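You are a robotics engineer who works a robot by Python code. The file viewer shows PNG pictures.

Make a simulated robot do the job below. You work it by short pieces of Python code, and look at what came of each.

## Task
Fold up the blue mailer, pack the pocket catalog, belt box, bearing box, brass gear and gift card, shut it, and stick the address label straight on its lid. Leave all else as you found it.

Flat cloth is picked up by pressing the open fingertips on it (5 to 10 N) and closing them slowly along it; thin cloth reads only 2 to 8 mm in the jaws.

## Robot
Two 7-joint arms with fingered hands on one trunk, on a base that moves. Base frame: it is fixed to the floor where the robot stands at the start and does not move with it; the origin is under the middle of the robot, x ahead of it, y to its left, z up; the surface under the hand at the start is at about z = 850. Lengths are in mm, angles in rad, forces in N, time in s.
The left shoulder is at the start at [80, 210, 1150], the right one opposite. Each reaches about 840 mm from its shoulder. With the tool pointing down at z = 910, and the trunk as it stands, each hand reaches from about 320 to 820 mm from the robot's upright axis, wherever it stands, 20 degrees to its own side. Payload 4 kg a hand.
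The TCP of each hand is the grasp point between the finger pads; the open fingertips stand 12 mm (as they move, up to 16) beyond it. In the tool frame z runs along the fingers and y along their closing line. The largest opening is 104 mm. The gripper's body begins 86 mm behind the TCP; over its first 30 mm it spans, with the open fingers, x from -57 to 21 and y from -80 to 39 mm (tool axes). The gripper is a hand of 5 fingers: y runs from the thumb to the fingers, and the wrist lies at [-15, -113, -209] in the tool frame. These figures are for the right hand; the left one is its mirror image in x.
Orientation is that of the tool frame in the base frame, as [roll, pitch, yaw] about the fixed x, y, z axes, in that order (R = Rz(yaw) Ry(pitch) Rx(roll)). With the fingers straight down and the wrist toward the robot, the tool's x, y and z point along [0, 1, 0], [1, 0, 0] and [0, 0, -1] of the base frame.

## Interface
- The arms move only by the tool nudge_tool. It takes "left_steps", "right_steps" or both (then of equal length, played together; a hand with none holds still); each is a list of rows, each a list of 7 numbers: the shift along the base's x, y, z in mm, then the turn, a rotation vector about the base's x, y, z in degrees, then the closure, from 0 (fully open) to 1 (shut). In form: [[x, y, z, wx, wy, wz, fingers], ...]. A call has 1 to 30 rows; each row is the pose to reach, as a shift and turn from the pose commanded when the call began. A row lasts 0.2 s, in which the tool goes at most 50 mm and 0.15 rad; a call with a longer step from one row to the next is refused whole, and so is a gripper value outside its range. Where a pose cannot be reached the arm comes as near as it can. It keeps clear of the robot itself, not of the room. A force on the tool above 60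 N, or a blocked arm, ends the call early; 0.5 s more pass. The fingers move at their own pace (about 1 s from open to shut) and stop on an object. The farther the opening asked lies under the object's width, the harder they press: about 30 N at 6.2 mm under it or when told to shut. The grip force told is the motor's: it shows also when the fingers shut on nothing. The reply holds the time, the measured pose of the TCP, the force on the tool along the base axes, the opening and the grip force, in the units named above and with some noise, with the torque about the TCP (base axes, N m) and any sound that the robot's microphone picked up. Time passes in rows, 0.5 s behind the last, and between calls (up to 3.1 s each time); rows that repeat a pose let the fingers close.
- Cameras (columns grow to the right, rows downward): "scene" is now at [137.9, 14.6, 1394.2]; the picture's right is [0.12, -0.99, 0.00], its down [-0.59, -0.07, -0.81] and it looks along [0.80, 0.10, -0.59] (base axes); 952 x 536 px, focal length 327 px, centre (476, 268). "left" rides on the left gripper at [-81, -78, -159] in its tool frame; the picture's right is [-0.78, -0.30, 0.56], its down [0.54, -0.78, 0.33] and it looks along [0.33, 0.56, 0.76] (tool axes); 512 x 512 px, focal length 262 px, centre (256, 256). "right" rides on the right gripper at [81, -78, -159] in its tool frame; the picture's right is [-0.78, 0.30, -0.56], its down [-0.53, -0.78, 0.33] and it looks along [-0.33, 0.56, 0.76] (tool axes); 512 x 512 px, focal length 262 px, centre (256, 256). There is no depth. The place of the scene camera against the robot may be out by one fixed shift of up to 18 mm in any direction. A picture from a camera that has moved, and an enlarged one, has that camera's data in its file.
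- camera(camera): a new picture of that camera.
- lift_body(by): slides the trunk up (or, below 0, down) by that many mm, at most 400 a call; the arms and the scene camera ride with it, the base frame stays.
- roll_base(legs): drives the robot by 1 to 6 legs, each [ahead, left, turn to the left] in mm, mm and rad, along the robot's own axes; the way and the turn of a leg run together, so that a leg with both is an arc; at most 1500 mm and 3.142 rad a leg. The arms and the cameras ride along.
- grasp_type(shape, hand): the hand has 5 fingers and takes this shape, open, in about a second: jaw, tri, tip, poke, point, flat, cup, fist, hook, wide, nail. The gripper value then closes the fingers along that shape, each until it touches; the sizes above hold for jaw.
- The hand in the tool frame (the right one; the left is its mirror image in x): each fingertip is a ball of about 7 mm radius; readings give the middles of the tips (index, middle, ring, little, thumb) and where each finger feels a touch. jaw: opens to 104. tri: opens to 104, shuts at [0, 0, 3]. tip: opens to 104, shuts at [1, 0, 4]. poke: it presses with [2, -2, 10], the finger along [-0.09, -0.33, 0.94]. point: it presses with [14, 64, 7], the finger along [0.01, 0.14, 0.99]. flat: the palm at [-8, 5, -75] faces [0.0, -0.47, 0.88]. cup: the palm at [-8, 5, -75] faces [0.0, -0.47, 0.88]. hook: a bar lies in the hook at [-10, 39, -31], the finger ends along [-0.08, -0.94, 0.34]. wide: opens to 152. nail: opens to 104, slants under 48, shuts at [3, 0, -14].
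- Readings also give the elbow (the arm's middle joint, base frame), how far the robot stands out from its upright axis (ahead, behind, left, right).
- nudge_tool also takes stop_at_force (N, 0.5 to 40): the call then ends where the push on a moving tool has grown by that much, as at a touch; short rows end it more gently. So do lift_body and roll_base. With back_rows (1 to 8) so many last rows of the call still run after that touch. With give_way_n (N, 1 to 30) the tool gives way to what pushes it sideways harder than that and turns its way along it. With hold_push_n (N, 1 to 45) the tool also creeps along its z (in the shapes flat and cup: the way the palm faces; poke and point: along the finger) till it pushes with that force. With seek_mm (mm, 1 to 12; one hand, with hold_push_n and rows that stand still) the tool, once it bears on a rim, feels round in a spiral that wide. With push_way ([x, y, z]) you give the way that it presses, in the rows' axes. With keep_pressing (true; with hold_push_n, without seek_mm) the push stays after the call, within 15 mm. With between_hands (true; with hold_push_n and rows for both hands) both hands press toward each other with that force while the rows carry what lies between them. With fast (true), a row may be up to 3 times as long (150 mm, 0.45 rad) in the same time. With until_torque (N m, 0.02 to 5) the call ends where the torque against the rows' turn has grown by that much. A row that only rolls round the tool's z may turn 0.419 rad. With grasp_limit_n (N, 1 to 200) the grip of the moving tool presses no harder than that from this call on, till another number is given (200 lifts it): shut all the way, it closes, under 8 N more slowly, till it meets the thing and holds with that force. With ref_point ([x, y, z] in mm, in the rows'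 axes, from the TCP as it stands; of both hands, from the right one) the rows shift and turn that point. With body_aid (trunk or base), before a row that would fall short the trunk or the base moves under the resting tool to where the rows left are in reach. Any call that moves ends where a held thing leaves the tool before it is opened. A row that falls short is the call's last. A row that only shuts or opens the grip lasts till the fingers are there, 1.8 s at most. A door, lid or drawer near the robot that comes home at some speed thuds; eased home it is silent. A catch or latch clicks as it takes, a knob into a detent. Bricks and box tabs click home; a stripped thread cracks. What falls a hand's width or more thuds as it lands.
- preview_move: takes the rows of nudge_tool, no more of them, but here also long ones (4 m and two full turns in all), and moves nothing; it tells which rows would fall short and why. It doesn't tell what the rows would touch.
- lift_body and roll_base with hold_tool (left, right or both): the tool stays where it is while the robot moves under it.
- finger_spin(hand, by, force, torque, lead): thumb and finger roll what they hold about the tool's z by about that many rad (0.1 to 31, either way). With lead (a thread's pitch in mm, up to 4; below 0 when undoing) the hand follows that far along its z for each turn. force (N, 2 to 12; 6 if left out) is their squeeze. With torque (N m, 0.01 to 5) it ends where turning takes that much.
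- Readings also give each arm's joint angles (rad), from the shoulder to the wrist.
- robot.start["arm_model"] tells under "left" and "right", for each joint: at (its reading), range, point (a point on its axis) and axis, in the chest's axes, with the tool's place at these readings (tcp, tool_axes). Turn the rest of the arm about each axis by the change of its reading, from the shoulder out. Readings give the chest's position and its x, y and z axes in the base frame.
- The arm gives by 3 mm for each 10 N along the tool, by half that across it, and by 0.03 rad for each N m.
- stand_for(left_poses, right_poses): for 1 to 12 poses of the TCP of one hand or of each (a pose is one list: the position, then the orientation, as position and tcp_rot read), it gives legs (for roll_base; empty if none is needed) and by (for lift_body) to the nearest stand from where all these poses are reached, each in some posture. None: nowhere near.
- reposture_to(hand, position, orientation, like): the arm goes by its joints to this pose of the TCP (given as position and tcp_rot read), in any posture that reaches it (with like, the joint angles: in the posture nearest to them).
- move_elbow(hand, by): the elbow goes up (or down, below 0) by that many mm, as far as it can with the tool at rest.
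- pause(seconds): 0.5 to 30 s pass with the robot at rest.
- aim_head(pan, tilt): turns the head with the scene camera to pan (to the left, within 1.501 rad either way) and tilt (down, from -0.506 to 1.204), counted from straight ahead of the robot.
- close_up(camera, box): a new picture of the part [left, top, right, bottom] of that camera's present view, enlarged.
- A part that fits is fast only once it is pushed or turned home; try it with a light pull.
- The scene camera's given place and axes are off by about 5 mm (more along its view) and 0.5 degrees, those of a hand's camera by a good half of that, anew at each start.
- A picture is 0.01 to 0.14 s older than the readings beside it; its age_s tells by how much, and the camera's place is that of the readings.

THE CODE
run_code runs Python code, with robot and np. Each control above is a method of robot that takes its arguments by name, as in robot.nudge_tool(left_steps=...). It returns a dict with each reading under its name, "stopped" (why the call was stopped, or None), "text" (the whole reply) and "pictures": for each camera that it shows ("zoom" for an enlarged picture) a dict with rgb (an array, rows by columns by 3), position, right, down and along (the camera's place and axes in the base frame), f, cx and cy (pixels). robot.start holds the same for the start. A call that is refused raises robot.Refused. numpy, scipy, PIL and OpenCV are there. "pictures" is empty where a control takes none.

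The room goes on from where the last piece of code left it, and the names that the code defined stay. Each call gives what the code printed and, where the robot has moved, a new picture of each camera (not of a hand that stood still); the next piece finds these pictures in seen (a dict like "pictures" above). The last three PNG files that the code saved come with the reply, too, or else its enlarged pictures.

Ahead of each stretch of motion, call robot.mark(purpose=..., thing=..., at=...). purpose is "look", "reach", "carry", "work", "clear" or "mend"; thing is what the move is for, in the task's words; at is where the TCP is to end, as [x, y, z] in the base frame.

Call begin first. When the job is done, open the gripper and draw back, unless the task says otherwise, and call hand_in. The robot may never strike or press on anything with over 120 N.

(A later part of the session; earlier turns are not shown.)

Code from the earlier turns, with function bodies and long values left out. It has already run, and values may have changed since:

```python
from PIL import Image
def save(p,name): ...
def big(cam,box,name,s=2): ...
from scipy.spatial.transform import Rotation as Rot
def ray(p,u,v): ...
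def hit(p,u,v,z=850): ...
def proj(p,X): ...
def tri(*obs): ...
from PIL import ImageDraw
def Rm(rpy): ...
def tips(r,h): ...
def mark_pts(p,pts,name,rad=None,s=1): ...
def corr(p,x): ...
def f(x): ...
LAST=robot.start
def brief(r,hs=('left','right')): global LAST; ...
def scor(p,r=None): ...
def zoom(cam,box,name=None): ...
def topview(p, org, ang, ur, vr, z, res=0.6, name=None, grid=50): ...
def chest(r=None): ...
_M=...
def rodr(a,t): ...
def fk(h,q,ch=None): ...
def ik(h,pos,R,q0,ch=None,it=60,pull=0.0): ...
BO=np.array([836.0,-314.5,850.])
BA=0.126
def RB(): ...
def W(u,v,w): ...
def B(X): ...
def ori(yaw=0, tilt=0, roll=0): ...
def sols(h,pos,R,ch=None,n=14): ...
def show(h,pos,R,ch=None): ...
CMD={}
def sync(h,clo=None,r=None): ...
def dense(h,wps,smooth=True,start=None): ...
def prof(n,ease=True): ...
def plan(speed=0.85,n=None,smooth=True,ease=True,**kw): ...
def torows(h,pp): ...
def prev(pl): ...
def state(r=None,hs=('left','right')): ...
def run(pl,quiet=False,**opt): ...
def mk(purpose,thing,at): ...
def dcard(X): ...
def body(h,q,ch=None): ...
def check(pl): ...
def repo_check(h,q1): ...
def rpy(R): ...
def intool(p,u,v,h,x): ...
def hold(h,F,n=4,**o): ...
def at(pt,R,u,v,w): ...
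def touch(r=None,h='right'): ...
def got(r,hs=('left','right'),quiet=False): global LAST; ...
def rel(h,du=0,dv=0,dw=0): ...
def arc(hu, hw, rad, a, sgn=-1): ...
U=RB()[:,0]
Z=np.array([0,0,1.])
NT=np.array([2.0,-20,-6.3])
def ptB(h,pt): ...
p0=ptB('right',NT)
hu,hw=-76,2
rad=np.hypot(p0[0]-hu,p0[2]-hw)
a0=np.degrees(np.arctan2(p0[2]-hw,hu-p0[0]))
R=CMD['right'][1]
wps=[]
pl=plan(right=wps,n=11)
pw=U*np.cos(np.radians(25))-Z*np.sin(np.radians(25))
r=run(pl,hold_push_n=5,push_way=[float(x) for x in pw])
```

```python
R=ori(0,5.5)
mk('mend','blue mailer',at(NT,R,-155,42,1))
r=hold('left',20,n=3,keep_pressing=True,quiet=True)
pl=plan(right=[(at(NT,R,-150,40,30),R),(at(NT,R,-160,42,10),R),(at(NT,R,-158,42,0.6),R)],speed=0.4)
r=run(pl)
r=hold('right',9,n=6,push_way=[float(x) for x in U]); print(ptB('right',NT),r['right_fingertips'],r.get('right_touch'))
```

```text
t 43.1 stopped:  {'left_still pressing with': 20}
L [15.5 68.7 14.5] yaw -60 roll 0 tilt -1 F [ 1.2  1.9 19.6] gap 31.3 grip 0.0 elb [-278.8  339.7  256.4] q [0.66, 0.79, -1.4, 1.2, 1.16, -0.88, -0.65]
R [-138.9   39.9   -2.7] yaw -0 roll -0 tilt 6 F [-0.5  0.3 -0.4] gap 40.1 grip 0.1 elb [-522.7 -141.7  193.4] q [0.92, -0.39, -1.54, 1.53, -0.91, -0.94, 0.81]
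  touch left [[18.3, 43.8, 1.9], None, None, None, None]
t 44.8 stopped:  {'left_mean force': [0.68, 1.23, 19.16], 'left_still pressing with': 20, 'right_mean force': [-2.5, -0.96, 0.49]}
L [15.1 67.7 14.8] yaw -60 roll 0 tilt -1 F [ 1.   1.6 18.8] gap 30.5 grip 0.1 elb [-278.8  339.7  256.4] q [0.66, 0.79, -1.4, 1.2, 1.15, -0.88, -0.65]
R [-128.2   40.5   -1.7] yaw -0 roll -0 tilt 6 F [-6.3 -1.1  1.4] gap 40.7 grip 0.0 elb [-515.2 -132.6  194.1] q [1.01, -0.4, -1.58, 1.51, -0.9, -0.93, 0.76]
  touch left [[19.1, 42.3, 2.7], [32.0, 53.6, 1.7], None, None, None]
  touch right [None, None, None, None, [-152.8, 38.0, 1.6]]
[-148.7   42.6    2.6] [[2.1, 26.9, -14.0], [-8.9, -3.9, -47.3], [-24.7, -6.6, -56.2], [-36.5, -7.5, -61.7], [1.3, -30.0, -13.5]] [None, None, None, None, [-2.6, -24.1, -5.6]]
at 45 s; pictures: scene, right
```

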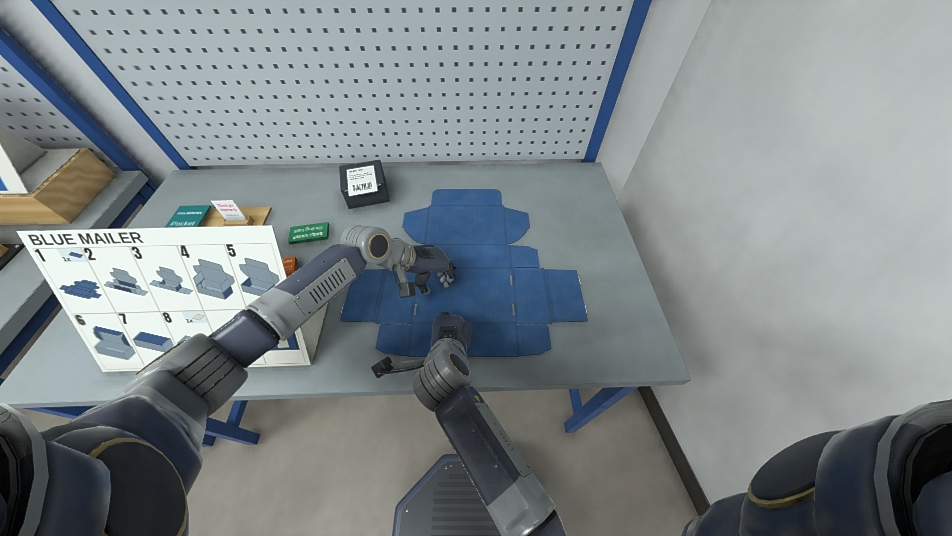

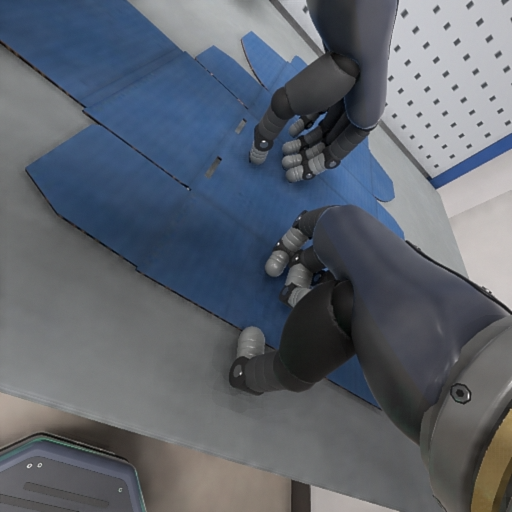

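```python
def lift_front(a1,F,n,still=3):
    p0=ptB('right',NT); R=CMD['right'][1]
    rad=np.hypot(p0[0]-hu,p0[2]-hw); a0=np.degrees(np.arctan2(p0[2]-hw,hu-p0[0])); print('start',rad,a0)
    wps=[]
    for a in np.linspace(a0,a1,5)[1:]:
        u,w=arc(hu,hw,rad,a); wps.append((at(NT,R,u,p0[1],w),R))
    pl=plan(right=wps,n=n,ease=False); pl['right']+=[pl['right'][-1]]*still
    am=np.radians((a0+a1)/2); pw=U*np.cos(am)-Z*np.sin(am)
    mk('work','blue mailer',wps[-1][0])
    r=run(pl,hold_push_n=F,push_way=[float(x) for x in pw])
    p0=ptB('right',NT); a=np.arctan2(p0[2]-hw,hu-p0[0]); Fm=np.array(r['right_mean force'])@RB()
    print(p0,'angle',np.degrees(a),'along',-Fm[0]*np.cos(a)+Fm[2]*np.sin(a),'perp',-Fm[0]*np.sin(a)-Fm[2]*np.cos(a),r['right_fingertips'][4],r.get('right_touch'))
    return r
hu=-75
r=lift_front(17,9,9)
n1=zoom('right',[190,270,310,390],'a.png')
```

```text
start 73.73401042966907 0.4940323526530622
t 47.7 stopped:  {'left_mean force': [1.18, 0.9, 19.37], 'left_still pressing with': 20, 'right_mean force': [0.17, 0.34, 0.28]}
L [15.5 68.1 13.7] yaw -60 roll 0 tilt -1 F [ 1.5  2.1 18.7] gap 31.3 grip 0.0 elb [-273.   336.2  255.3] q [0.65, 0.79, -1.4, 1.2, 1.16, -0.89, -0.65]
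R [-107.5   41.4   16.4] yaw -0 roll -0 tilt 6 F [ 1.1  0.2 -1.1] gap 39.9 grip 0.0 elb [-508.5 -114.   198.7] q [1.16, -0.46, -1.66, 1.52, -0.88, -0.93, 0.66]
  touch left [[18.3, 42.9, 0.6], [31.8, 54.2, 1.9], None, None, None]
[-128.1   43.5   20.7] angle 19.425675897053274 along -0.10622257502750299 perp -0.33436188693288393 [1.3, -28.5, -15.0] None
at 48 s; pictures: scene, right, a.png
```

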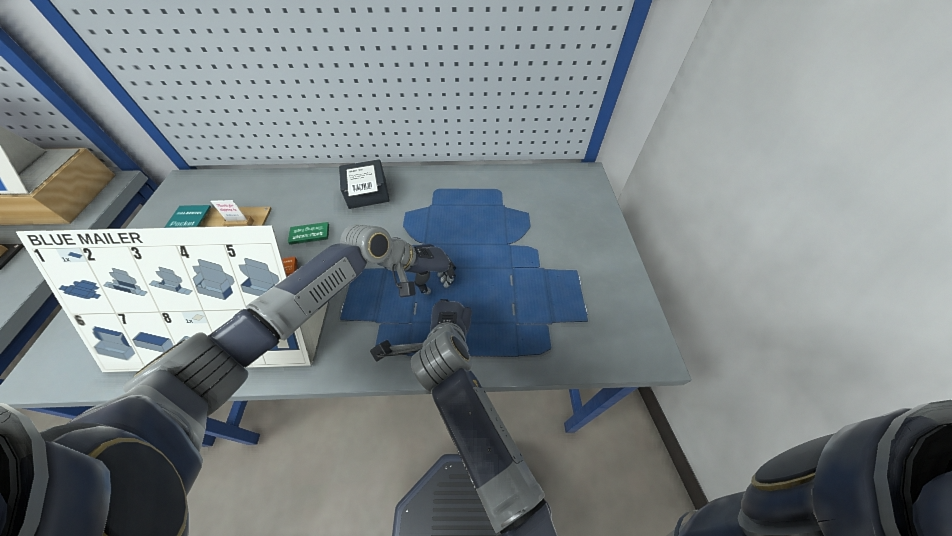

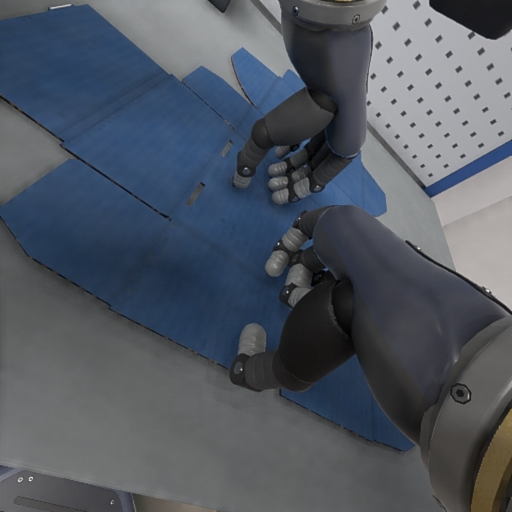

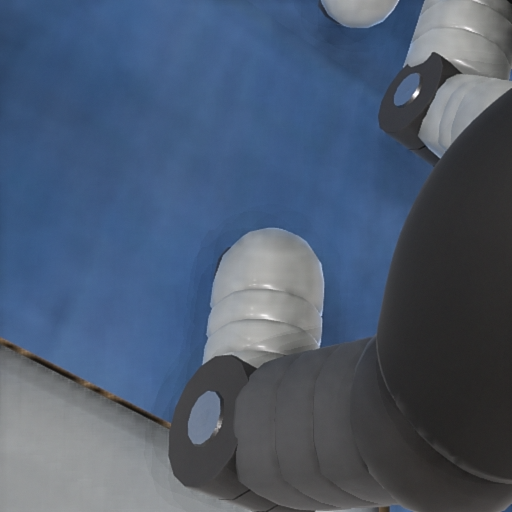

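```python
sA=zoom('scene',[300,170,700,410]); topview(sA,BO[:2],BA,(-260,400),(-400,400),850,0.8,'a.png')
r=hold('left',12,n=3,keep_pressing=True,quiet=True)
mk('carry','blue mailer',rel('left',-175))
r=got(robot.roll_base(legs=[[-175,0,0.008]])); print(r['robot x, y, heading'])
sync('left');sync('right')
sB=zoom('scene',[300,170,700,410]); topview(sB,BO[:2],BA,(-400,260),(-400,400),852.5,0.8,'b.png')
```

```text
t 50.8 stopped:  {}
L [-160.9   75.8   16.5] yaw -60 roll 0 tilt -2 F [-2.9  0.1 12.8] gap 30.7 grip 0.1 elb [-452.6  340.1  256.4] q [0.65, 0.79, -1.41, 1.21, 1.15, -0.9, -0.64]
R [-280.9   46.    15.7] yaw 0 roll -0 tilt 6 F [0.8 0.4 0. ] gap 39.9 grip 0.0 elb [-679.1 -112.4  198.8] q [1.16, -0.45, -1.66, 1.52, -0.88, -0.93, 0.66]
  touch left [[-159.6, 53.9, 4.4], [-143.7, 63.7, 4.2], None, None, None]
[152.4, -413.5, 0.126]
at 51 s; pictures: scene, right, left, a.png, b.png
```

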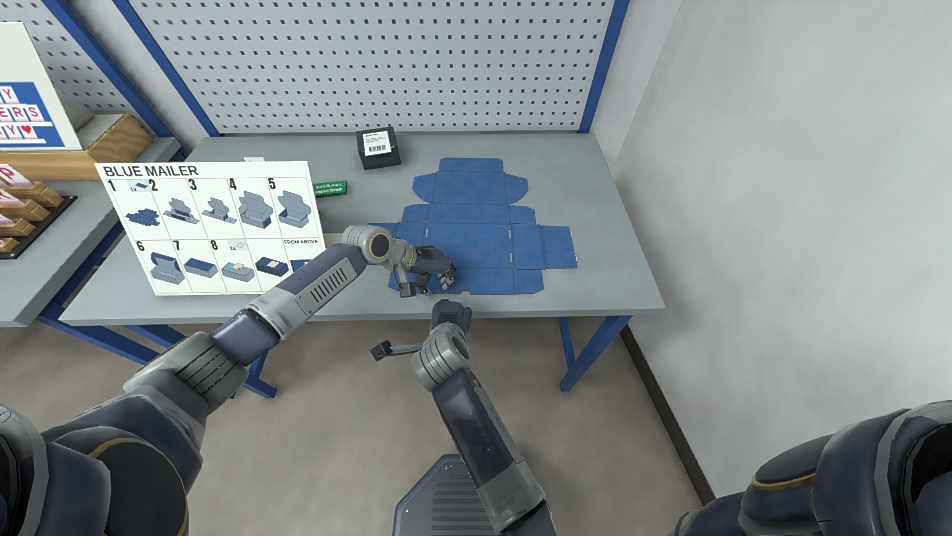

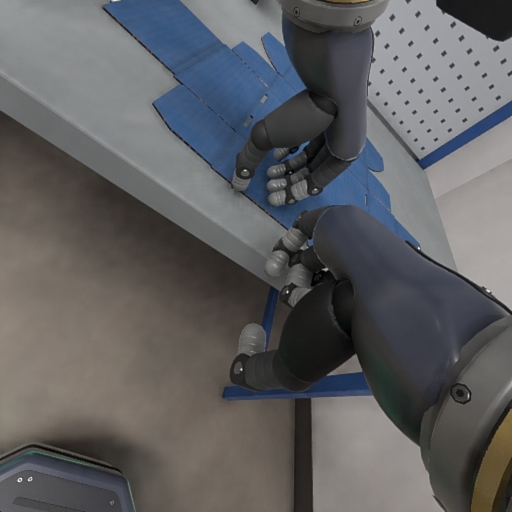

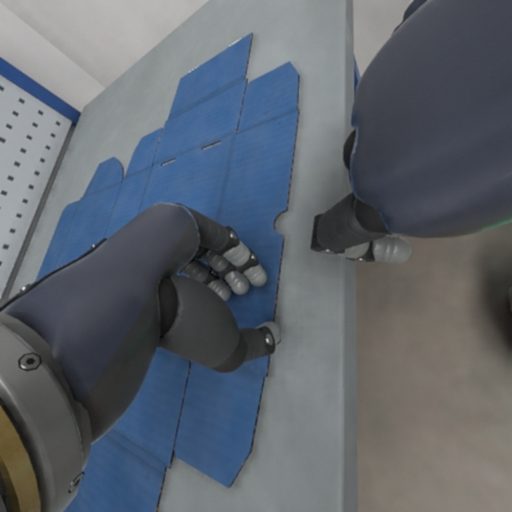

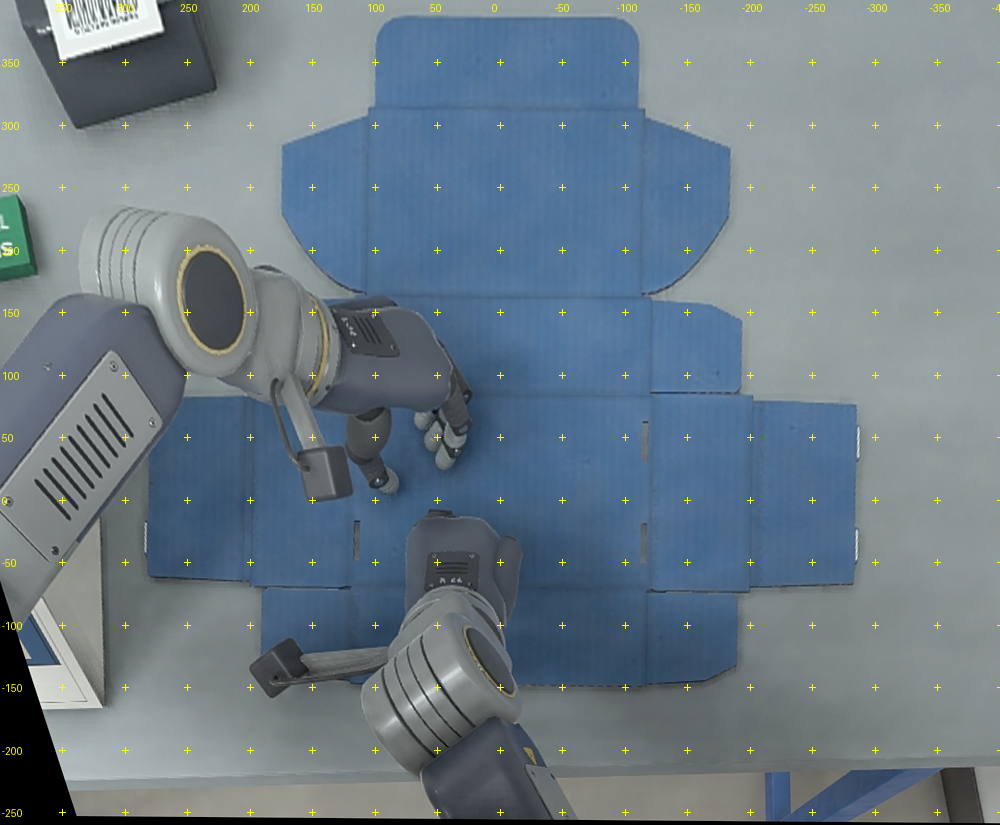

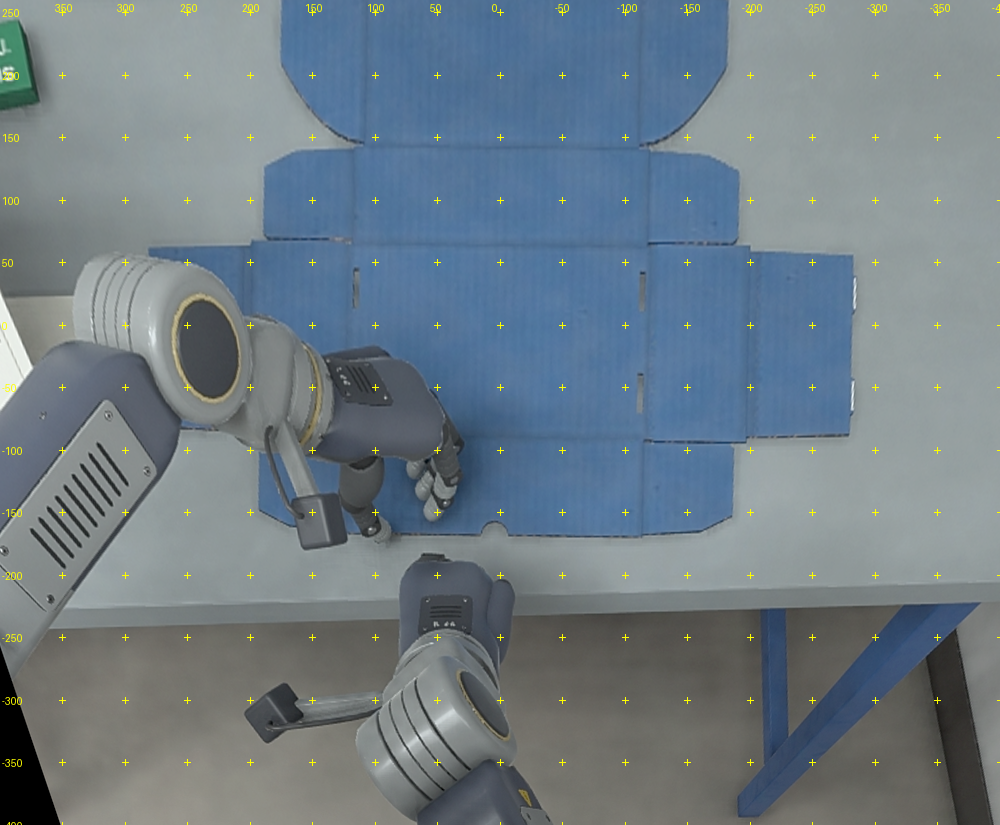

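```python
cp,cR=chest(); print(B(cp))
IL=np.array([-6.8,23,4.1]); IR=np.array([1.3,27,-15.0])
for dz in (0,-60,-100,-140):
    ch=(cp+[0,0,dz],cR); print(dz)
    for h,pt,R,v in (('left',IL,ori(10,-6),205),('right',IR,ori(0,-6),-208)):
        for u in (80,-95):
            q,e,mg,P=ik(h,at(pt,R,u,v,8),R,LAST[h+'_joint angles'],ch,it=80,pull=0.1); bd=body(h,q,ch);X=np.array([b[0] for b in bd]);rr=np.array([b[1] for b in bd])
            print('  ',h,u,np.round(q,2).tolist(),'e %.1f mg %.2f card %.0f'%(e,mg,(dcard(X)-rr).min()),B(P[3]))
l1=zoom('left',[130,20,330,220]); topview(l1,BO[:2],BA,(-240,160),(-320,100),852.5,0.5,'a.png')
r1=zoom('right',[90,0,290,200]); topview(r1,BO[:2],BA,(-240,160),(-60,360),852.5,0.5,'b.png')
```

```text
[-686.9  -11.8  468.6]
0
   left 80 [-0.13, 1.27, -0.92, 0.03, 1.02, -0.55, 0.01] e 288.6 mg 0.00 card 159 [-327.3  175.1  369.7]
   left -95 [0.7, 0.65, -1.18, 1.25, 0.29, -1.09, 0.62] e 0.0 mg 0.92 card 59 [-486.9  324.6  226.3]
   right 80 [1.87, -0.93, -1.58, 1.07, -0.56, -0.89, -0.89] e 656.2 mg 0.00 card 193 [-558.5   12.4  289. ]
   right -95 [1.87, -0.72, -1.57, 1.37, -0.39, -0.99, -0.71] e 312.4 mg 0.00 card 329 [-570.6  -27.6  243.7]
-60
   left 80 [0.01, 1.28, -0.99, 0.03, 0.88, -0.74, 0.22] e 33.9 mg 0.00 card 67 [-326.4  217.3  312.1]
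   left -95 [0.74, 0.76, -1.21, 1.38, 0.39, -1.24, 0.66] e 0.0 mg 0.77 card 59 [-472.5  346.6  187.5]
   right 80 [1.87, -1.05, -1.59, 1.18, -0.67, -1.0, -0.86] e 632.6 mg 0.00 card 193 [-552.9   31.1  258.5]
   right -95 [1.87, -0.85, -1.58, 1.52, -0.49, -1.13, -0.75] e 307.1 mg 0.00 card 330 [-562.9   -2.1  210.4]
-100
   left 80 [0.13, 1.27, -1.03, 0.25, 0.81, -0.89, 0.34] e 0.0 mg 0.21 card 55 [-330.7  249.7  271.9]
   left -95 [0.75, 0.87, -1.24, 1.45, 0.48, -1.32, 0.7] e 0.0 mg 0.69 card 59 [-458.6  363.8  170. ]
   right 80 [1.87, -1.13, -1.6, 1.24, -0.74, -1.07, -0.86] e 622.8 mg 0.00 card 194 [-549.5   42.5  241.2]
   right -95 [1.87, -0.95, -1.59, 1.6, -0.58, -1.2, -0.79] e 310.3 mg 0.00 card 329 [-557.3   16.5  194.7]
-140
   left 80 [0.18, 1.31, -1.04, 0.37, 0.8, -1.0, 0.37] e 0.0 mg 0.33 card 55 [-330.4  264.5  242.4]
   left -95 [0.76, 0.99, -1.27, 1.5, 0.59, -1.39, 0.76] e 0.0 mg 0.62 card 59 [-443.5  381.7  160.3]
   right 80 [1.87, -1.15, -1.64, 1.27, -0.8, -1.13, -0.85] e 615.3 mg 0.00 card 197 [-548.9   44.5  205.8]
   right -95 [1.87, -1.07, -1.6, 1.66, -0.68, -1.26, -0.83] e 316.2 mg 0.00 card 329 [-551.9   34.4  184.7]
at 51 s; pictures: a.png, b.png
```

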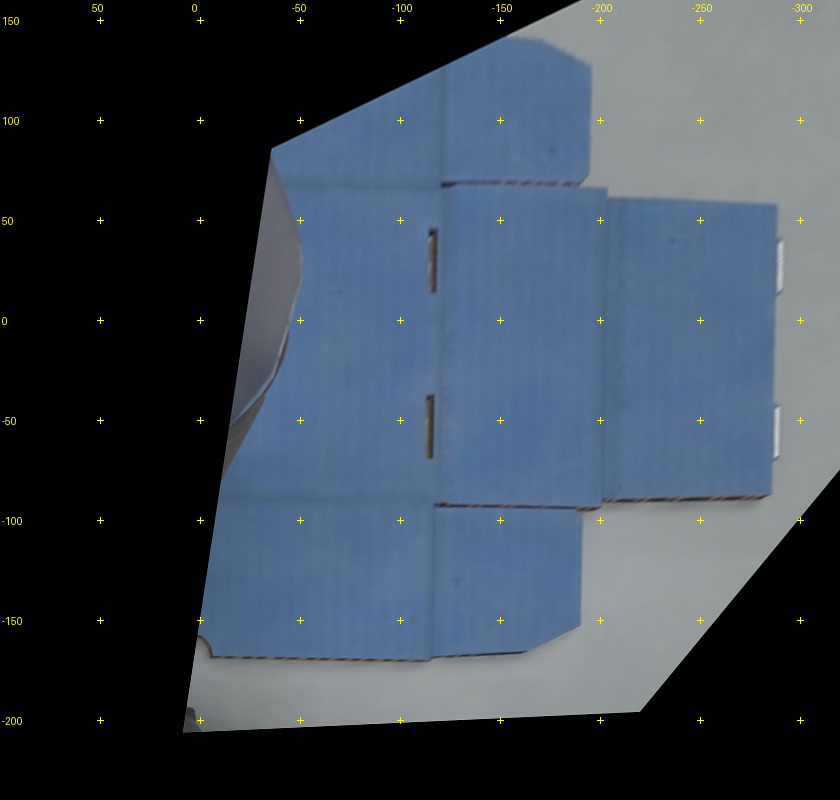

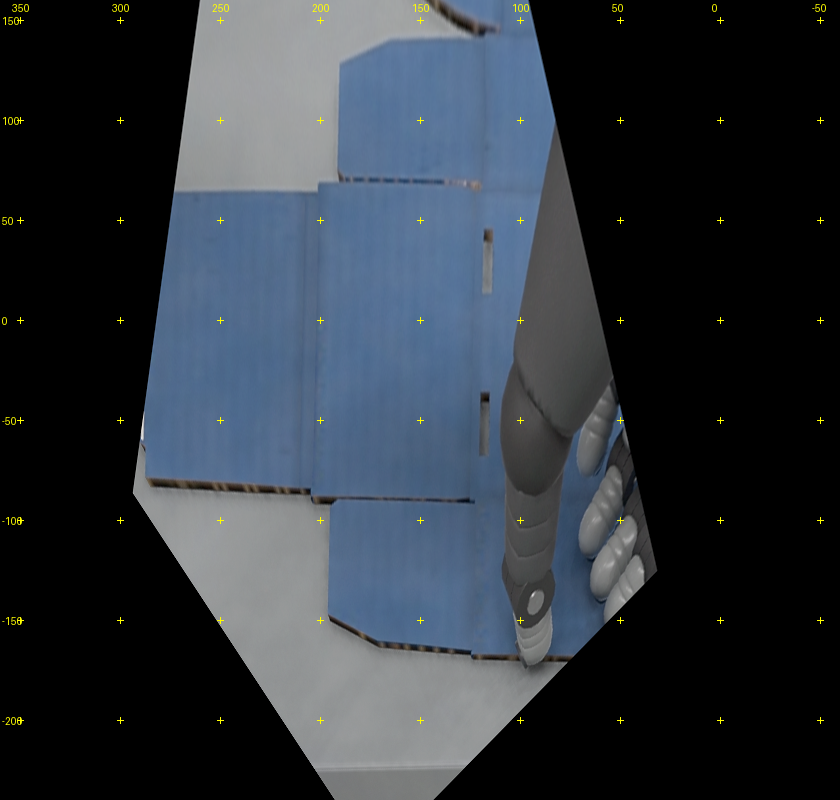

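```python
def ik(h,pos,R,q0,ch=None,it=60,pull=0.0):
    m=_M[h]; q=np.array(q0,float); lo,hi=m['rng'].T; ch=ch or chest()
    for k in range(it):
        p,Rc,P,A=fk(h,q,ch)
        e=np.r_[(pos-p)/300,Rot.from_matrix(R@Rc.T).as_rotvec()]
        n=np.linalg.norm(e)
        if not pull and n<1e-4: break
        if n>0.25: e*=0.25/n
        J=np.vstack([np.cross(A,p-P).T/300,A.T]); w=np.ones(7)
        x=(q-(lo+hi)/2)/((hi-lo)/2)
        for rep in range(3):
            Ji=(w[:,None]*J.T)@np.linalg.inv((J*w)@J.T+1e-3*np.eye(6)); dq=Ji@e
            if pull and k<it-8: dq+=(np.eye(7)-Ji@J)@(-pull*x**3*w)
            bad=((q+dq>hi)|(q+dq<lo))&(w>0)
            if not bad.any(): break
            w[bad]=0
        n=np.abs(dq).max()
        if n>0.3: dq*=0.3/n
        q=np.clip(q+dq,lo,hi)
    p,Rc,P,A=fk(h,q,ch)
    return q,np.linalg.norm(pos-p)+300*np.linalg.norm(Rot.from_matrix(R@Rc.T).as_rotvec()),np.minimum(q-lo,hi-q).min(),P
def thumb(c): return np.array([0,-60+52*c,2.7])
mk('reach','blue mailer',W(-150,150,70))
r=run(plan(left=[(rel('left',0,5,25),),(W(-130,170,70),ori(-20,5),0.8)],right=[(rel('right',0,-10,20),),(W(-200,-170,70),ori(0,8),0.6)]))
r=got(robot.grasp_type(shape='jaw',hand='right'),quiet=True); CMD['right']=(*CMD['right'][:2],0)
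r=got(robot.lift_body(by=-110,hold_tool='both'))
sync('left');sync('right')
R=ori(0,12);T=thumb(0.85)
pl=plan(left=[(at(T,R,60,210,40),R,0.85),(at(T,R,86,210,16),R,0.85)],right=[(at(T,R,50,-212,40),R,0.85),(at(T,R,82,-212,16),R,0.85)],speed=0.7)
check(pl);prev(pl)
```

```text
t 53.6 stopped:  {}
L [-131.9  169.7   67. ] yaw -20 roll -0 tilt 5 F [ 0.4 -0.2  0.7] gap 20.7 grip 0.0 elb [-522.8  350.8  225.9] q [0.96, 0.64, -1.35, 1.51, 0.59, -0.92, 0.05]
R [-197.9 -172.5   70.8] yaw 0 roll 0 tilt 8 F [-0.2  0.2 -0.2] gap 41.0 grip 0.1 elb [-623.  -231.4  169.7] q [1.14, 0.03, -1.29, 1.81, -0.09, -1.04, 0.18]
t 56.8 stopped:  {}
L [-132.7  168.7   69.4] yaw -20 roll -0 tilt 5 F [-0.4 -0.1  0. ] gap 20.7 grip 0.2 elb [-485.   379.7  157.9] q [0.9, 0.84, -1.23, 1.69, 0.71, -1.18, 0.18]
R [-198.4 -172.5   69.8] yaw 0 roll 0 tilt 8 F [ 0.9 -0.8  0.7] gap 102.9 grip 0.2 elb [-546.8 -322.7   84. ] q [0.84, 0.43, -1.16, 2.02, 0.09, -1.44, 0.46]
left 10 rows; card 35 table 71 margin 0.41 err 0.0 q [0.2, 1.12, -0.68, 0.44, 0.51, -0.62, 0.13] elb [-351.9  259.7  215.5]
right 10 rows; card 420 table 71 margin 0.47 err 0.0 q [0.16, 1.08, -0.62, 0.5, 0.38, -0.66, 0.21] elb [-354.2 -275.7  205.7]
every row is in reach
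left fingertips at the last pose, as now bent (base frame): [[928.0, -96.0, 869.0], [925.0, -79.0, 869.0], [923.0, -64.0, 873.0], [921.0, -49.0, 885.0], [892.0, -95.0, 863.0]]
right fingertips at the last pose, as now bent (base frame): [[1014.0, -499.0, 881.0], [1019.0, -516.0, 880.0], [1020.0, -532.0, 884.0], [1015.0, -548.0, 902.0], [901.0, -519.0, 857.0]]
at 57 s; pictures: scene, right, left
```

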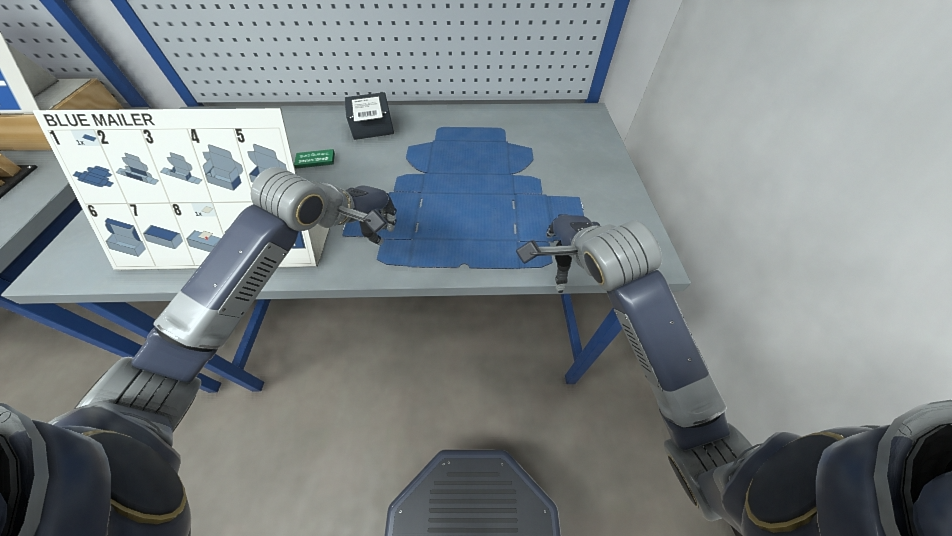

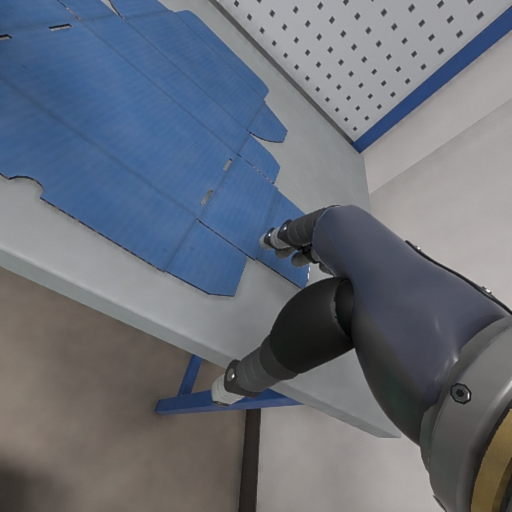

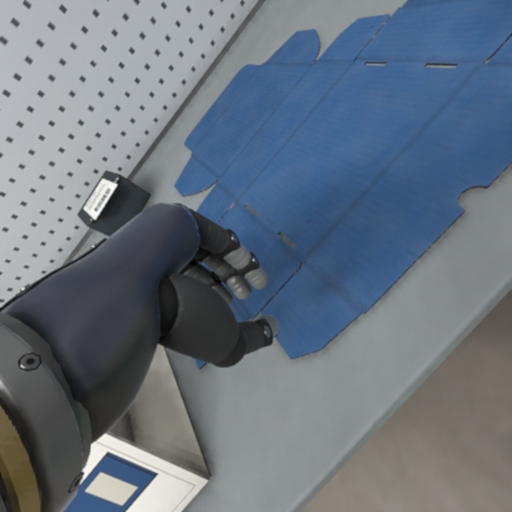

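```python
RL=ori(8,12)
pl=plan(left=[(at(T,RL,60,210,40),RL,0.85),(at(T,RL,86,211,13),RL,0.85)],right=[(at(T,R,50,-212,40),R,0.85),(at(T,R,82,-214,13),R,0.85)],speed=0.7)
mk('reach','blue mailer',pl['right'][-1][0])
r=run(pl,quiet=True)
r=run({h:[CMD[h]]*3 for h in ('left','right')},hold_push_n=2,push_way=[0,0,-1])
print(B(tips(r,'left'))[[0,4]],B(tips(r,'right'))[[0,4]])
```

```text
t 61.0 stopped:  {'left_mean force': [-0.06, 0.15, 1.01], 'right_mean force': [0.01, -0.19, 0.36]}
L [ 99.7 210.8  16.1] yaw 8 roll 0 tilt 12 F [-0.  -0.2  2.9] gap 15.9 grip 0.0 elb [-349.2  273.5  224. ] q [0.22, 1.14, -0.97, 0.48, 0.47, -0.65, 0.53]
R [  98.5 -213.4   14.9] yaw -0 roll -0 tilt 12 F [-0.2  0.3  1. ] gap 14.5 grip 0.0 elb [-356.1 -290.4  212.8] q [0.2, 1.11, -0.83, 0.5, 0.52, -0.63, 0.28]
  touch left [None, None, None, None, [85.4, 205.8, 0.2]]
  touch right [None, None, None, None, [82.2, -209.5, -1.0]]
[[115.5 207.3  15.3]
 [ 86.  208.9  10.1]] [[ 114.1 -207.2   14. ]
 [  83.8 -212.8    9. ]]
at 61 s; pictures: scene, right, left
```

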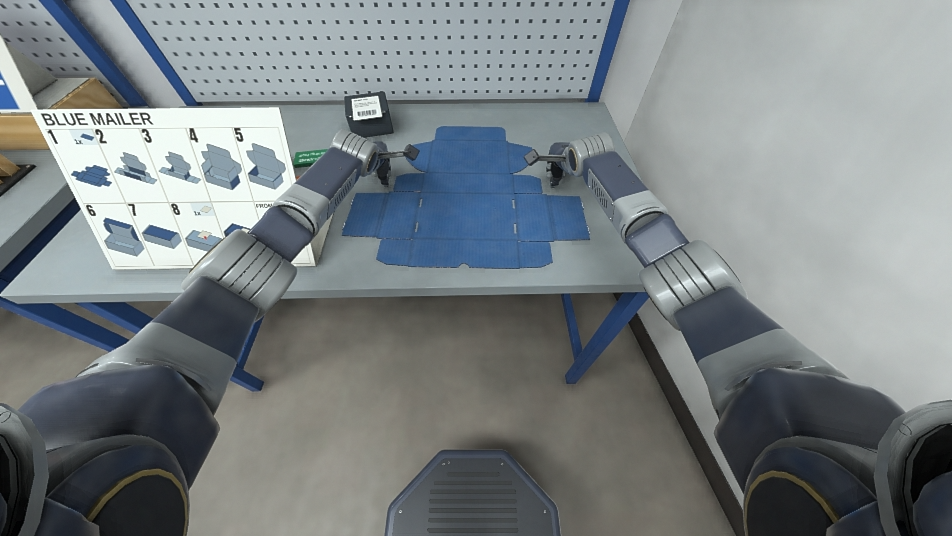

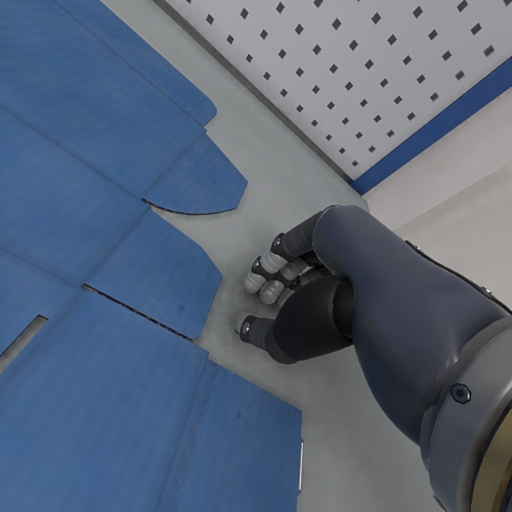

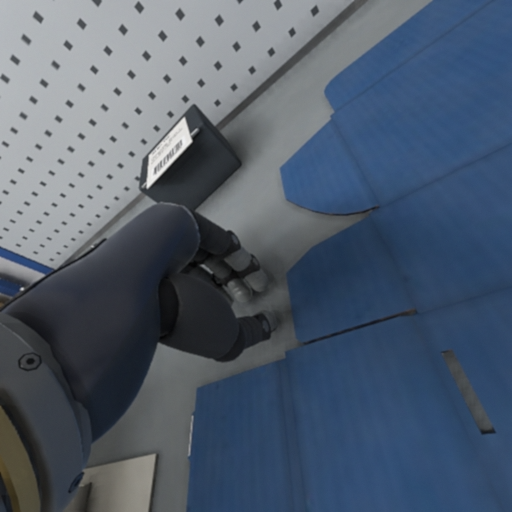

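```python
pl=plan(left=[(rel('left',-180,0,0),)],right=[(rel('right',-166,0,0),)],n=14)
mk('carry','blue mailer',pl['right'][-1][0])
r=run(pl,hold_push_n=2,push_way=[0,0,-1])
print(B(tips(r,'left'))[[0,4]],B(tips(r,'right'))[[0,4]])
sB=zoom('scene',[280,130,680,370]); topview(sB,BO[:2],BA,(-400,260),(-400,400),852.5,0.8,'b.png')
```

```text
t 64.3 stopped:  {}
L [-80.4 212.   16. ] yaw 8 roll 0 tilt 12 F [0.1 1.2 3.8] gap 17.0 grip 0.1 elb [-494.5  328.1  110.9] q [0.77, 0.63, -1.11, 1.54, 0.12, -1.08, 0.6]
R [ -67.7 -214.6   16. ] yaw -0 roll -0 tilt 12 F [ 0.8 -0.1  2.5] gap 14.4 grip 0.0 elb [-489.9 -330.8  104.1] q [0.65, 0.59, -0.93, 1.49, 0.19, -1.02, 0.38]
  touch left [None, None, None, None, [-98.0, 206.5, 1.1]]
  touch right [None, None, None, None, [-85.8, -210.1, 1.1]]
[[-64.6 208.4  15.2]
 [-95.5 209.4   9.8]] [[ -52.1 -208.4   15.1]
 [ -82.9 -215.1    9.6]]
at 64 s; pictures: scene, right, left, b.png
```

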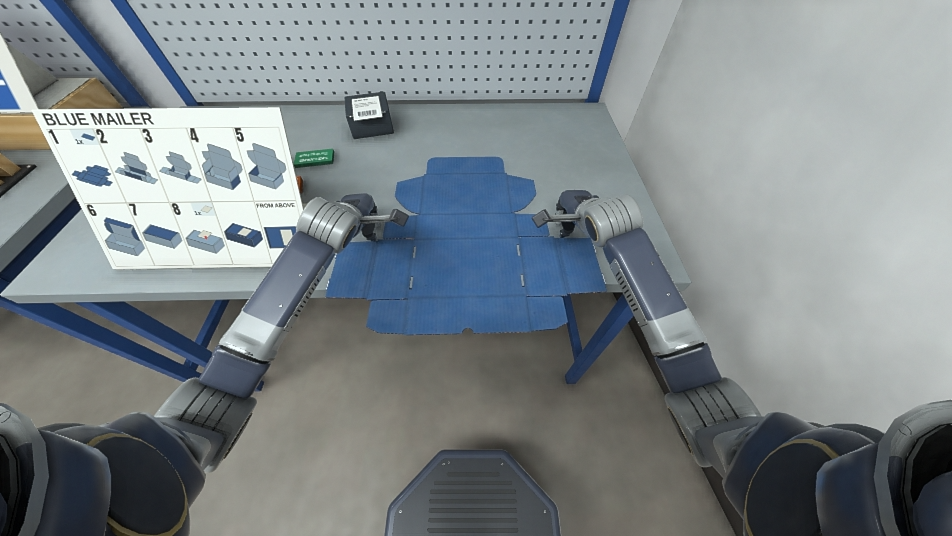

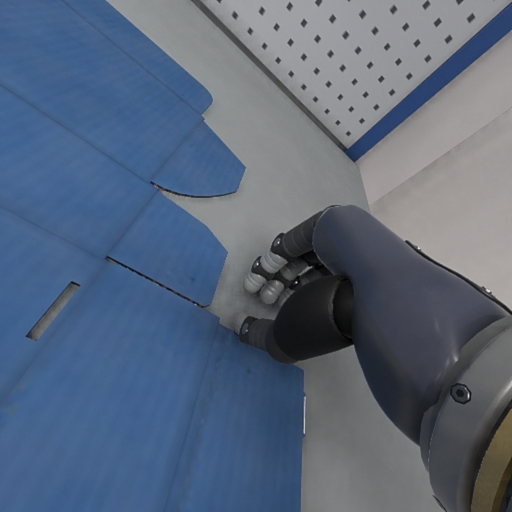

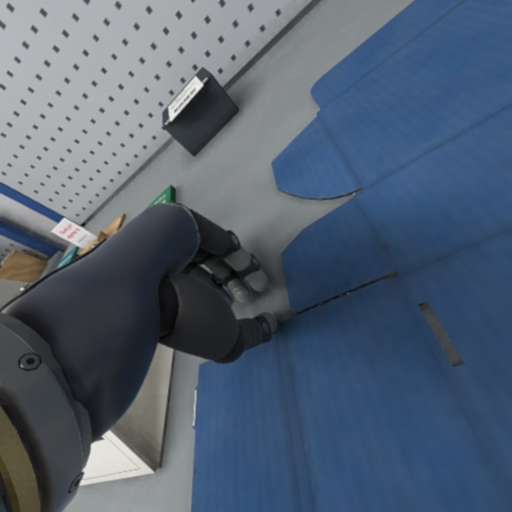

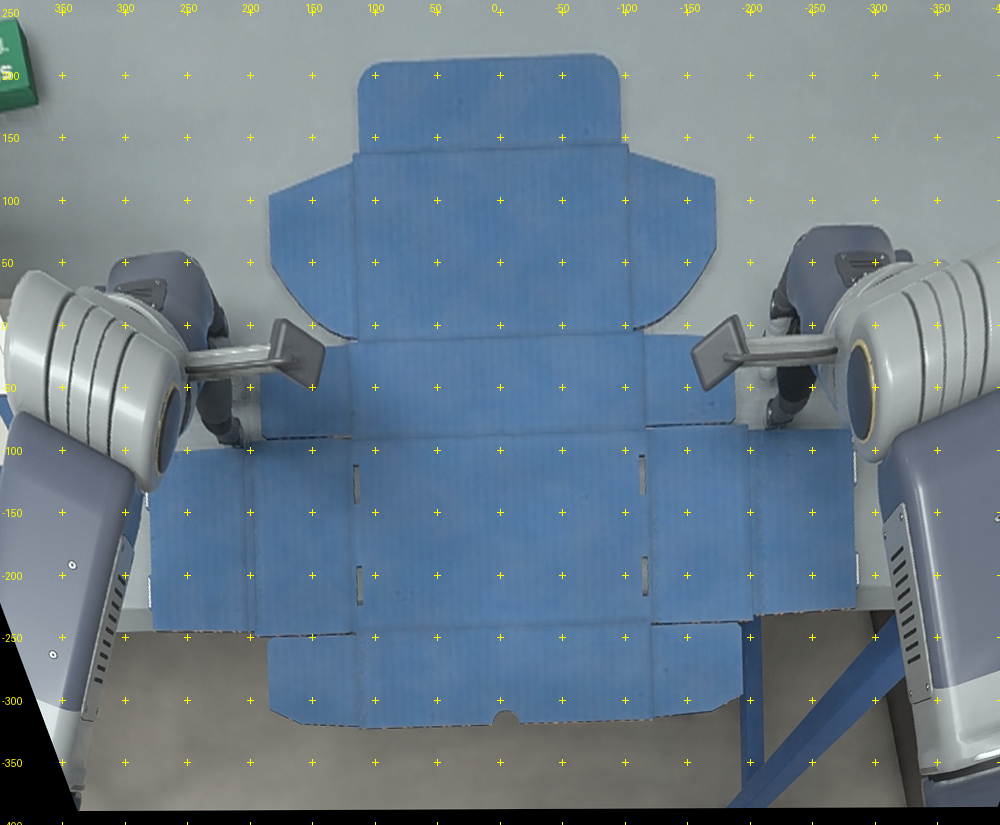

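```python
def Tm(R=np.eye(3),t=(0,0,0)):
    M=np.eye(4);M[:3,:3]=R;M[:3,3]=t;return M
def child(par,org,out,ang):
    # panel frame: x outward from the hinge, z = inner face normal
    o=np.array([out[0],out[1],0.]);z=np.array([0,0,1.]);a=np.radians(ang)
    x=o*np.cos(a)+z*np.sin(a);zz=-o*np.sin(a)+z*np.cos(a)
    return par@Tm(np.array([x,np.cross(zz,x),zz]).T,(org[0],org[1],0))
ANG=dict(F=0,K=0,lid=0,tuck=0,wL=0,wR=0,eFL=0,eFR=0,eKL=0,eKR=0,sL=0,sR=0,rL=0,rR=0,iL=0,iR=0)
def model(A=None,pose=None):
    a=dict(ANG);a.update(A or {})
    b=Tm(RB(),BO+[0,0,1.5]) if pose is None else Tm(RB(),BO+[0,0,1.5])@pose
    P={};P['base']=(b,[(-77,-120),(77,-120),(77,120),(-77,120)])
    for su in (1,-1):
        for sv in (1,-1): P['slot%d%d'%(su,sv)]=(b,[(su*24.5,sv*112),(su*56,sv*112),(su*56,sv*117),(su*24.5,sv*117)])
    F=child(b,(-77,0),(-1,0),a['F']);P['F']=(F,[(0,-118),(77.5,-118),(77.5,-11),(70,-8),(66.5,0),(70,8),(77.5,11),(77.5,118),(0,118)])
    K=child(b,(77,0),(1,0),a['K']);P['K']=(K,[(0,-118),(78.5,-118),(78.5,118),(0,118)])
    ear=[(0,3),(68,3),(72,7),(72,60),(47,72),(0,75)]
    for nm,par,s in (('eFL',F,-1),('eFR',F,1),('eKL',K,1),('eKR',K,-1)):
        P[nm]=(child(par,(0,s*118),(0,s),a[nm]),[(x,-s*y) for x,y in ear])
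    Ld=child(K,(78.5,0),(1,0),a['lid']);P['lid']=(Ld,[(0,-110),(150,-110),(150,110),(0,110)])
    wing=[(0,2),(12,4),(28,13),(48,33),(69,66),(69,119),(0,143)]
    for nm,s in (('wL',1),('wR',-1)): P[nm]=(child(Ld,(0,s*110),(0,s),a[nm]),[(x,-s*y) for x,y in wing])
    P['tuck']=(child(Ld,(150,0),(1,0),a['tuck']),[(0,-105),(52,-105),(66,-99),(72,-85),(72,85),(66,99),(52,105),(0,105)])
    for k,s in (('L',1),('R',-1)):
        S_=child(b,(0,s*120),(0,s),a['s'+k]);P['s'+k]=(S_,[(0,-78),(79,-78),(79,78),(0,78)])
        r_=child(S_,(79,0),(1,0),a['r'+k]);P['r'+k]=(r_,[(0,-74),(7,-74),(7,74),(0,74)])
        P['i'+k]=(child(r_,(7,0),(1,0),a['i'+k]),[(0,-74),(76,-71.5),(76,-55),(79.5,-53),(79.5,-28),(76,-26),(76,26),(79.5,28),(79.5,53),(76,55),(76,71.5),(0,74)])
    return P
def pw(P,nm,x,y,z=0): return (P[nm][0]@np.array([x,y,z,1.]))[:3]
def overlay(p,name,A=None,s=1,pose=None,only=None,z=1.0):
    P=model(A,pose); im=Image.fromarray(np.clip((p['rgb']/255.)**0.8*255,0,255).astype(np.uint8)); im=im.resize((im.width*s,im.height*s),Image.LANCZOS); d=ImageDraw.Draw(im)
    for nm,(M,poly) in P.items():
        if only and nm not in only: continue
        X=np.array([pw(P,nm,x,y,z) for x,y in poly+poly[:1]])
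        for a,b in zip(X,X[1:]):
            n=max(2,int(np.linalg.norm(b-a)/3)); Y=a+(b-a)*np.linspace(0,1,n)[:,None]
            ok=(Y-p['position'])@p['along']>10
            for u,v in proj(p,Y[ok])*s: d.rectangle([u-0.6,v-0.6,u+0.6,v+0.6],fill=(255,230,0))
    im.save(name)
OLD=(BO.copy(),BA)
R2=seen['right'];L2=seen['left']
a=[B(hit(R2,u,v,852.5)) for u,v in ((71,282),(81,286),(26,335),(36,341))]+[B(hit(L2,u,v,852.5)) for u,v in ((418,303),(427,302),(452,367),(464,364))]
print(np.array(a))
cr=np.mean(a[:4],0);cl=np.mean(a[4:],0);da=np.arctan2(cr[0]-cl[0],cl[1]-cr[1]);mid=(cr+cl)/2
print(cr,cl,da)
c=W(mid[0]-40.25*np.cos(da),mid[1]-40.25*np.sin(da),0); BO=c;BA=BA+da;print(BO,BA)
overlay(R2,'a.png',s=2);overlay(L2,'b.png',s=2);overlay(sB,'c.png')
```

```text
[[-106.1 -109.6    2.5]
 [-105.7 -114.6    2.5]
 [-137.2 -110.1    2.5]
 [-137.9 -114.9    2.5]
 [-110.4  119.1    2.5]
 [-111.4  115.     2.5]
 [-143.8  119.1    2.5]
 [-143.7  114.2    2.5]]
[-121.7 -112.3    2.5] [-127.3  116.9    2.5] 0.024350642188224025
[ 672.4 -333.9  850. ] 0.15035064218822403
at 64 s; pictures: a.png, b.png, c.png
```

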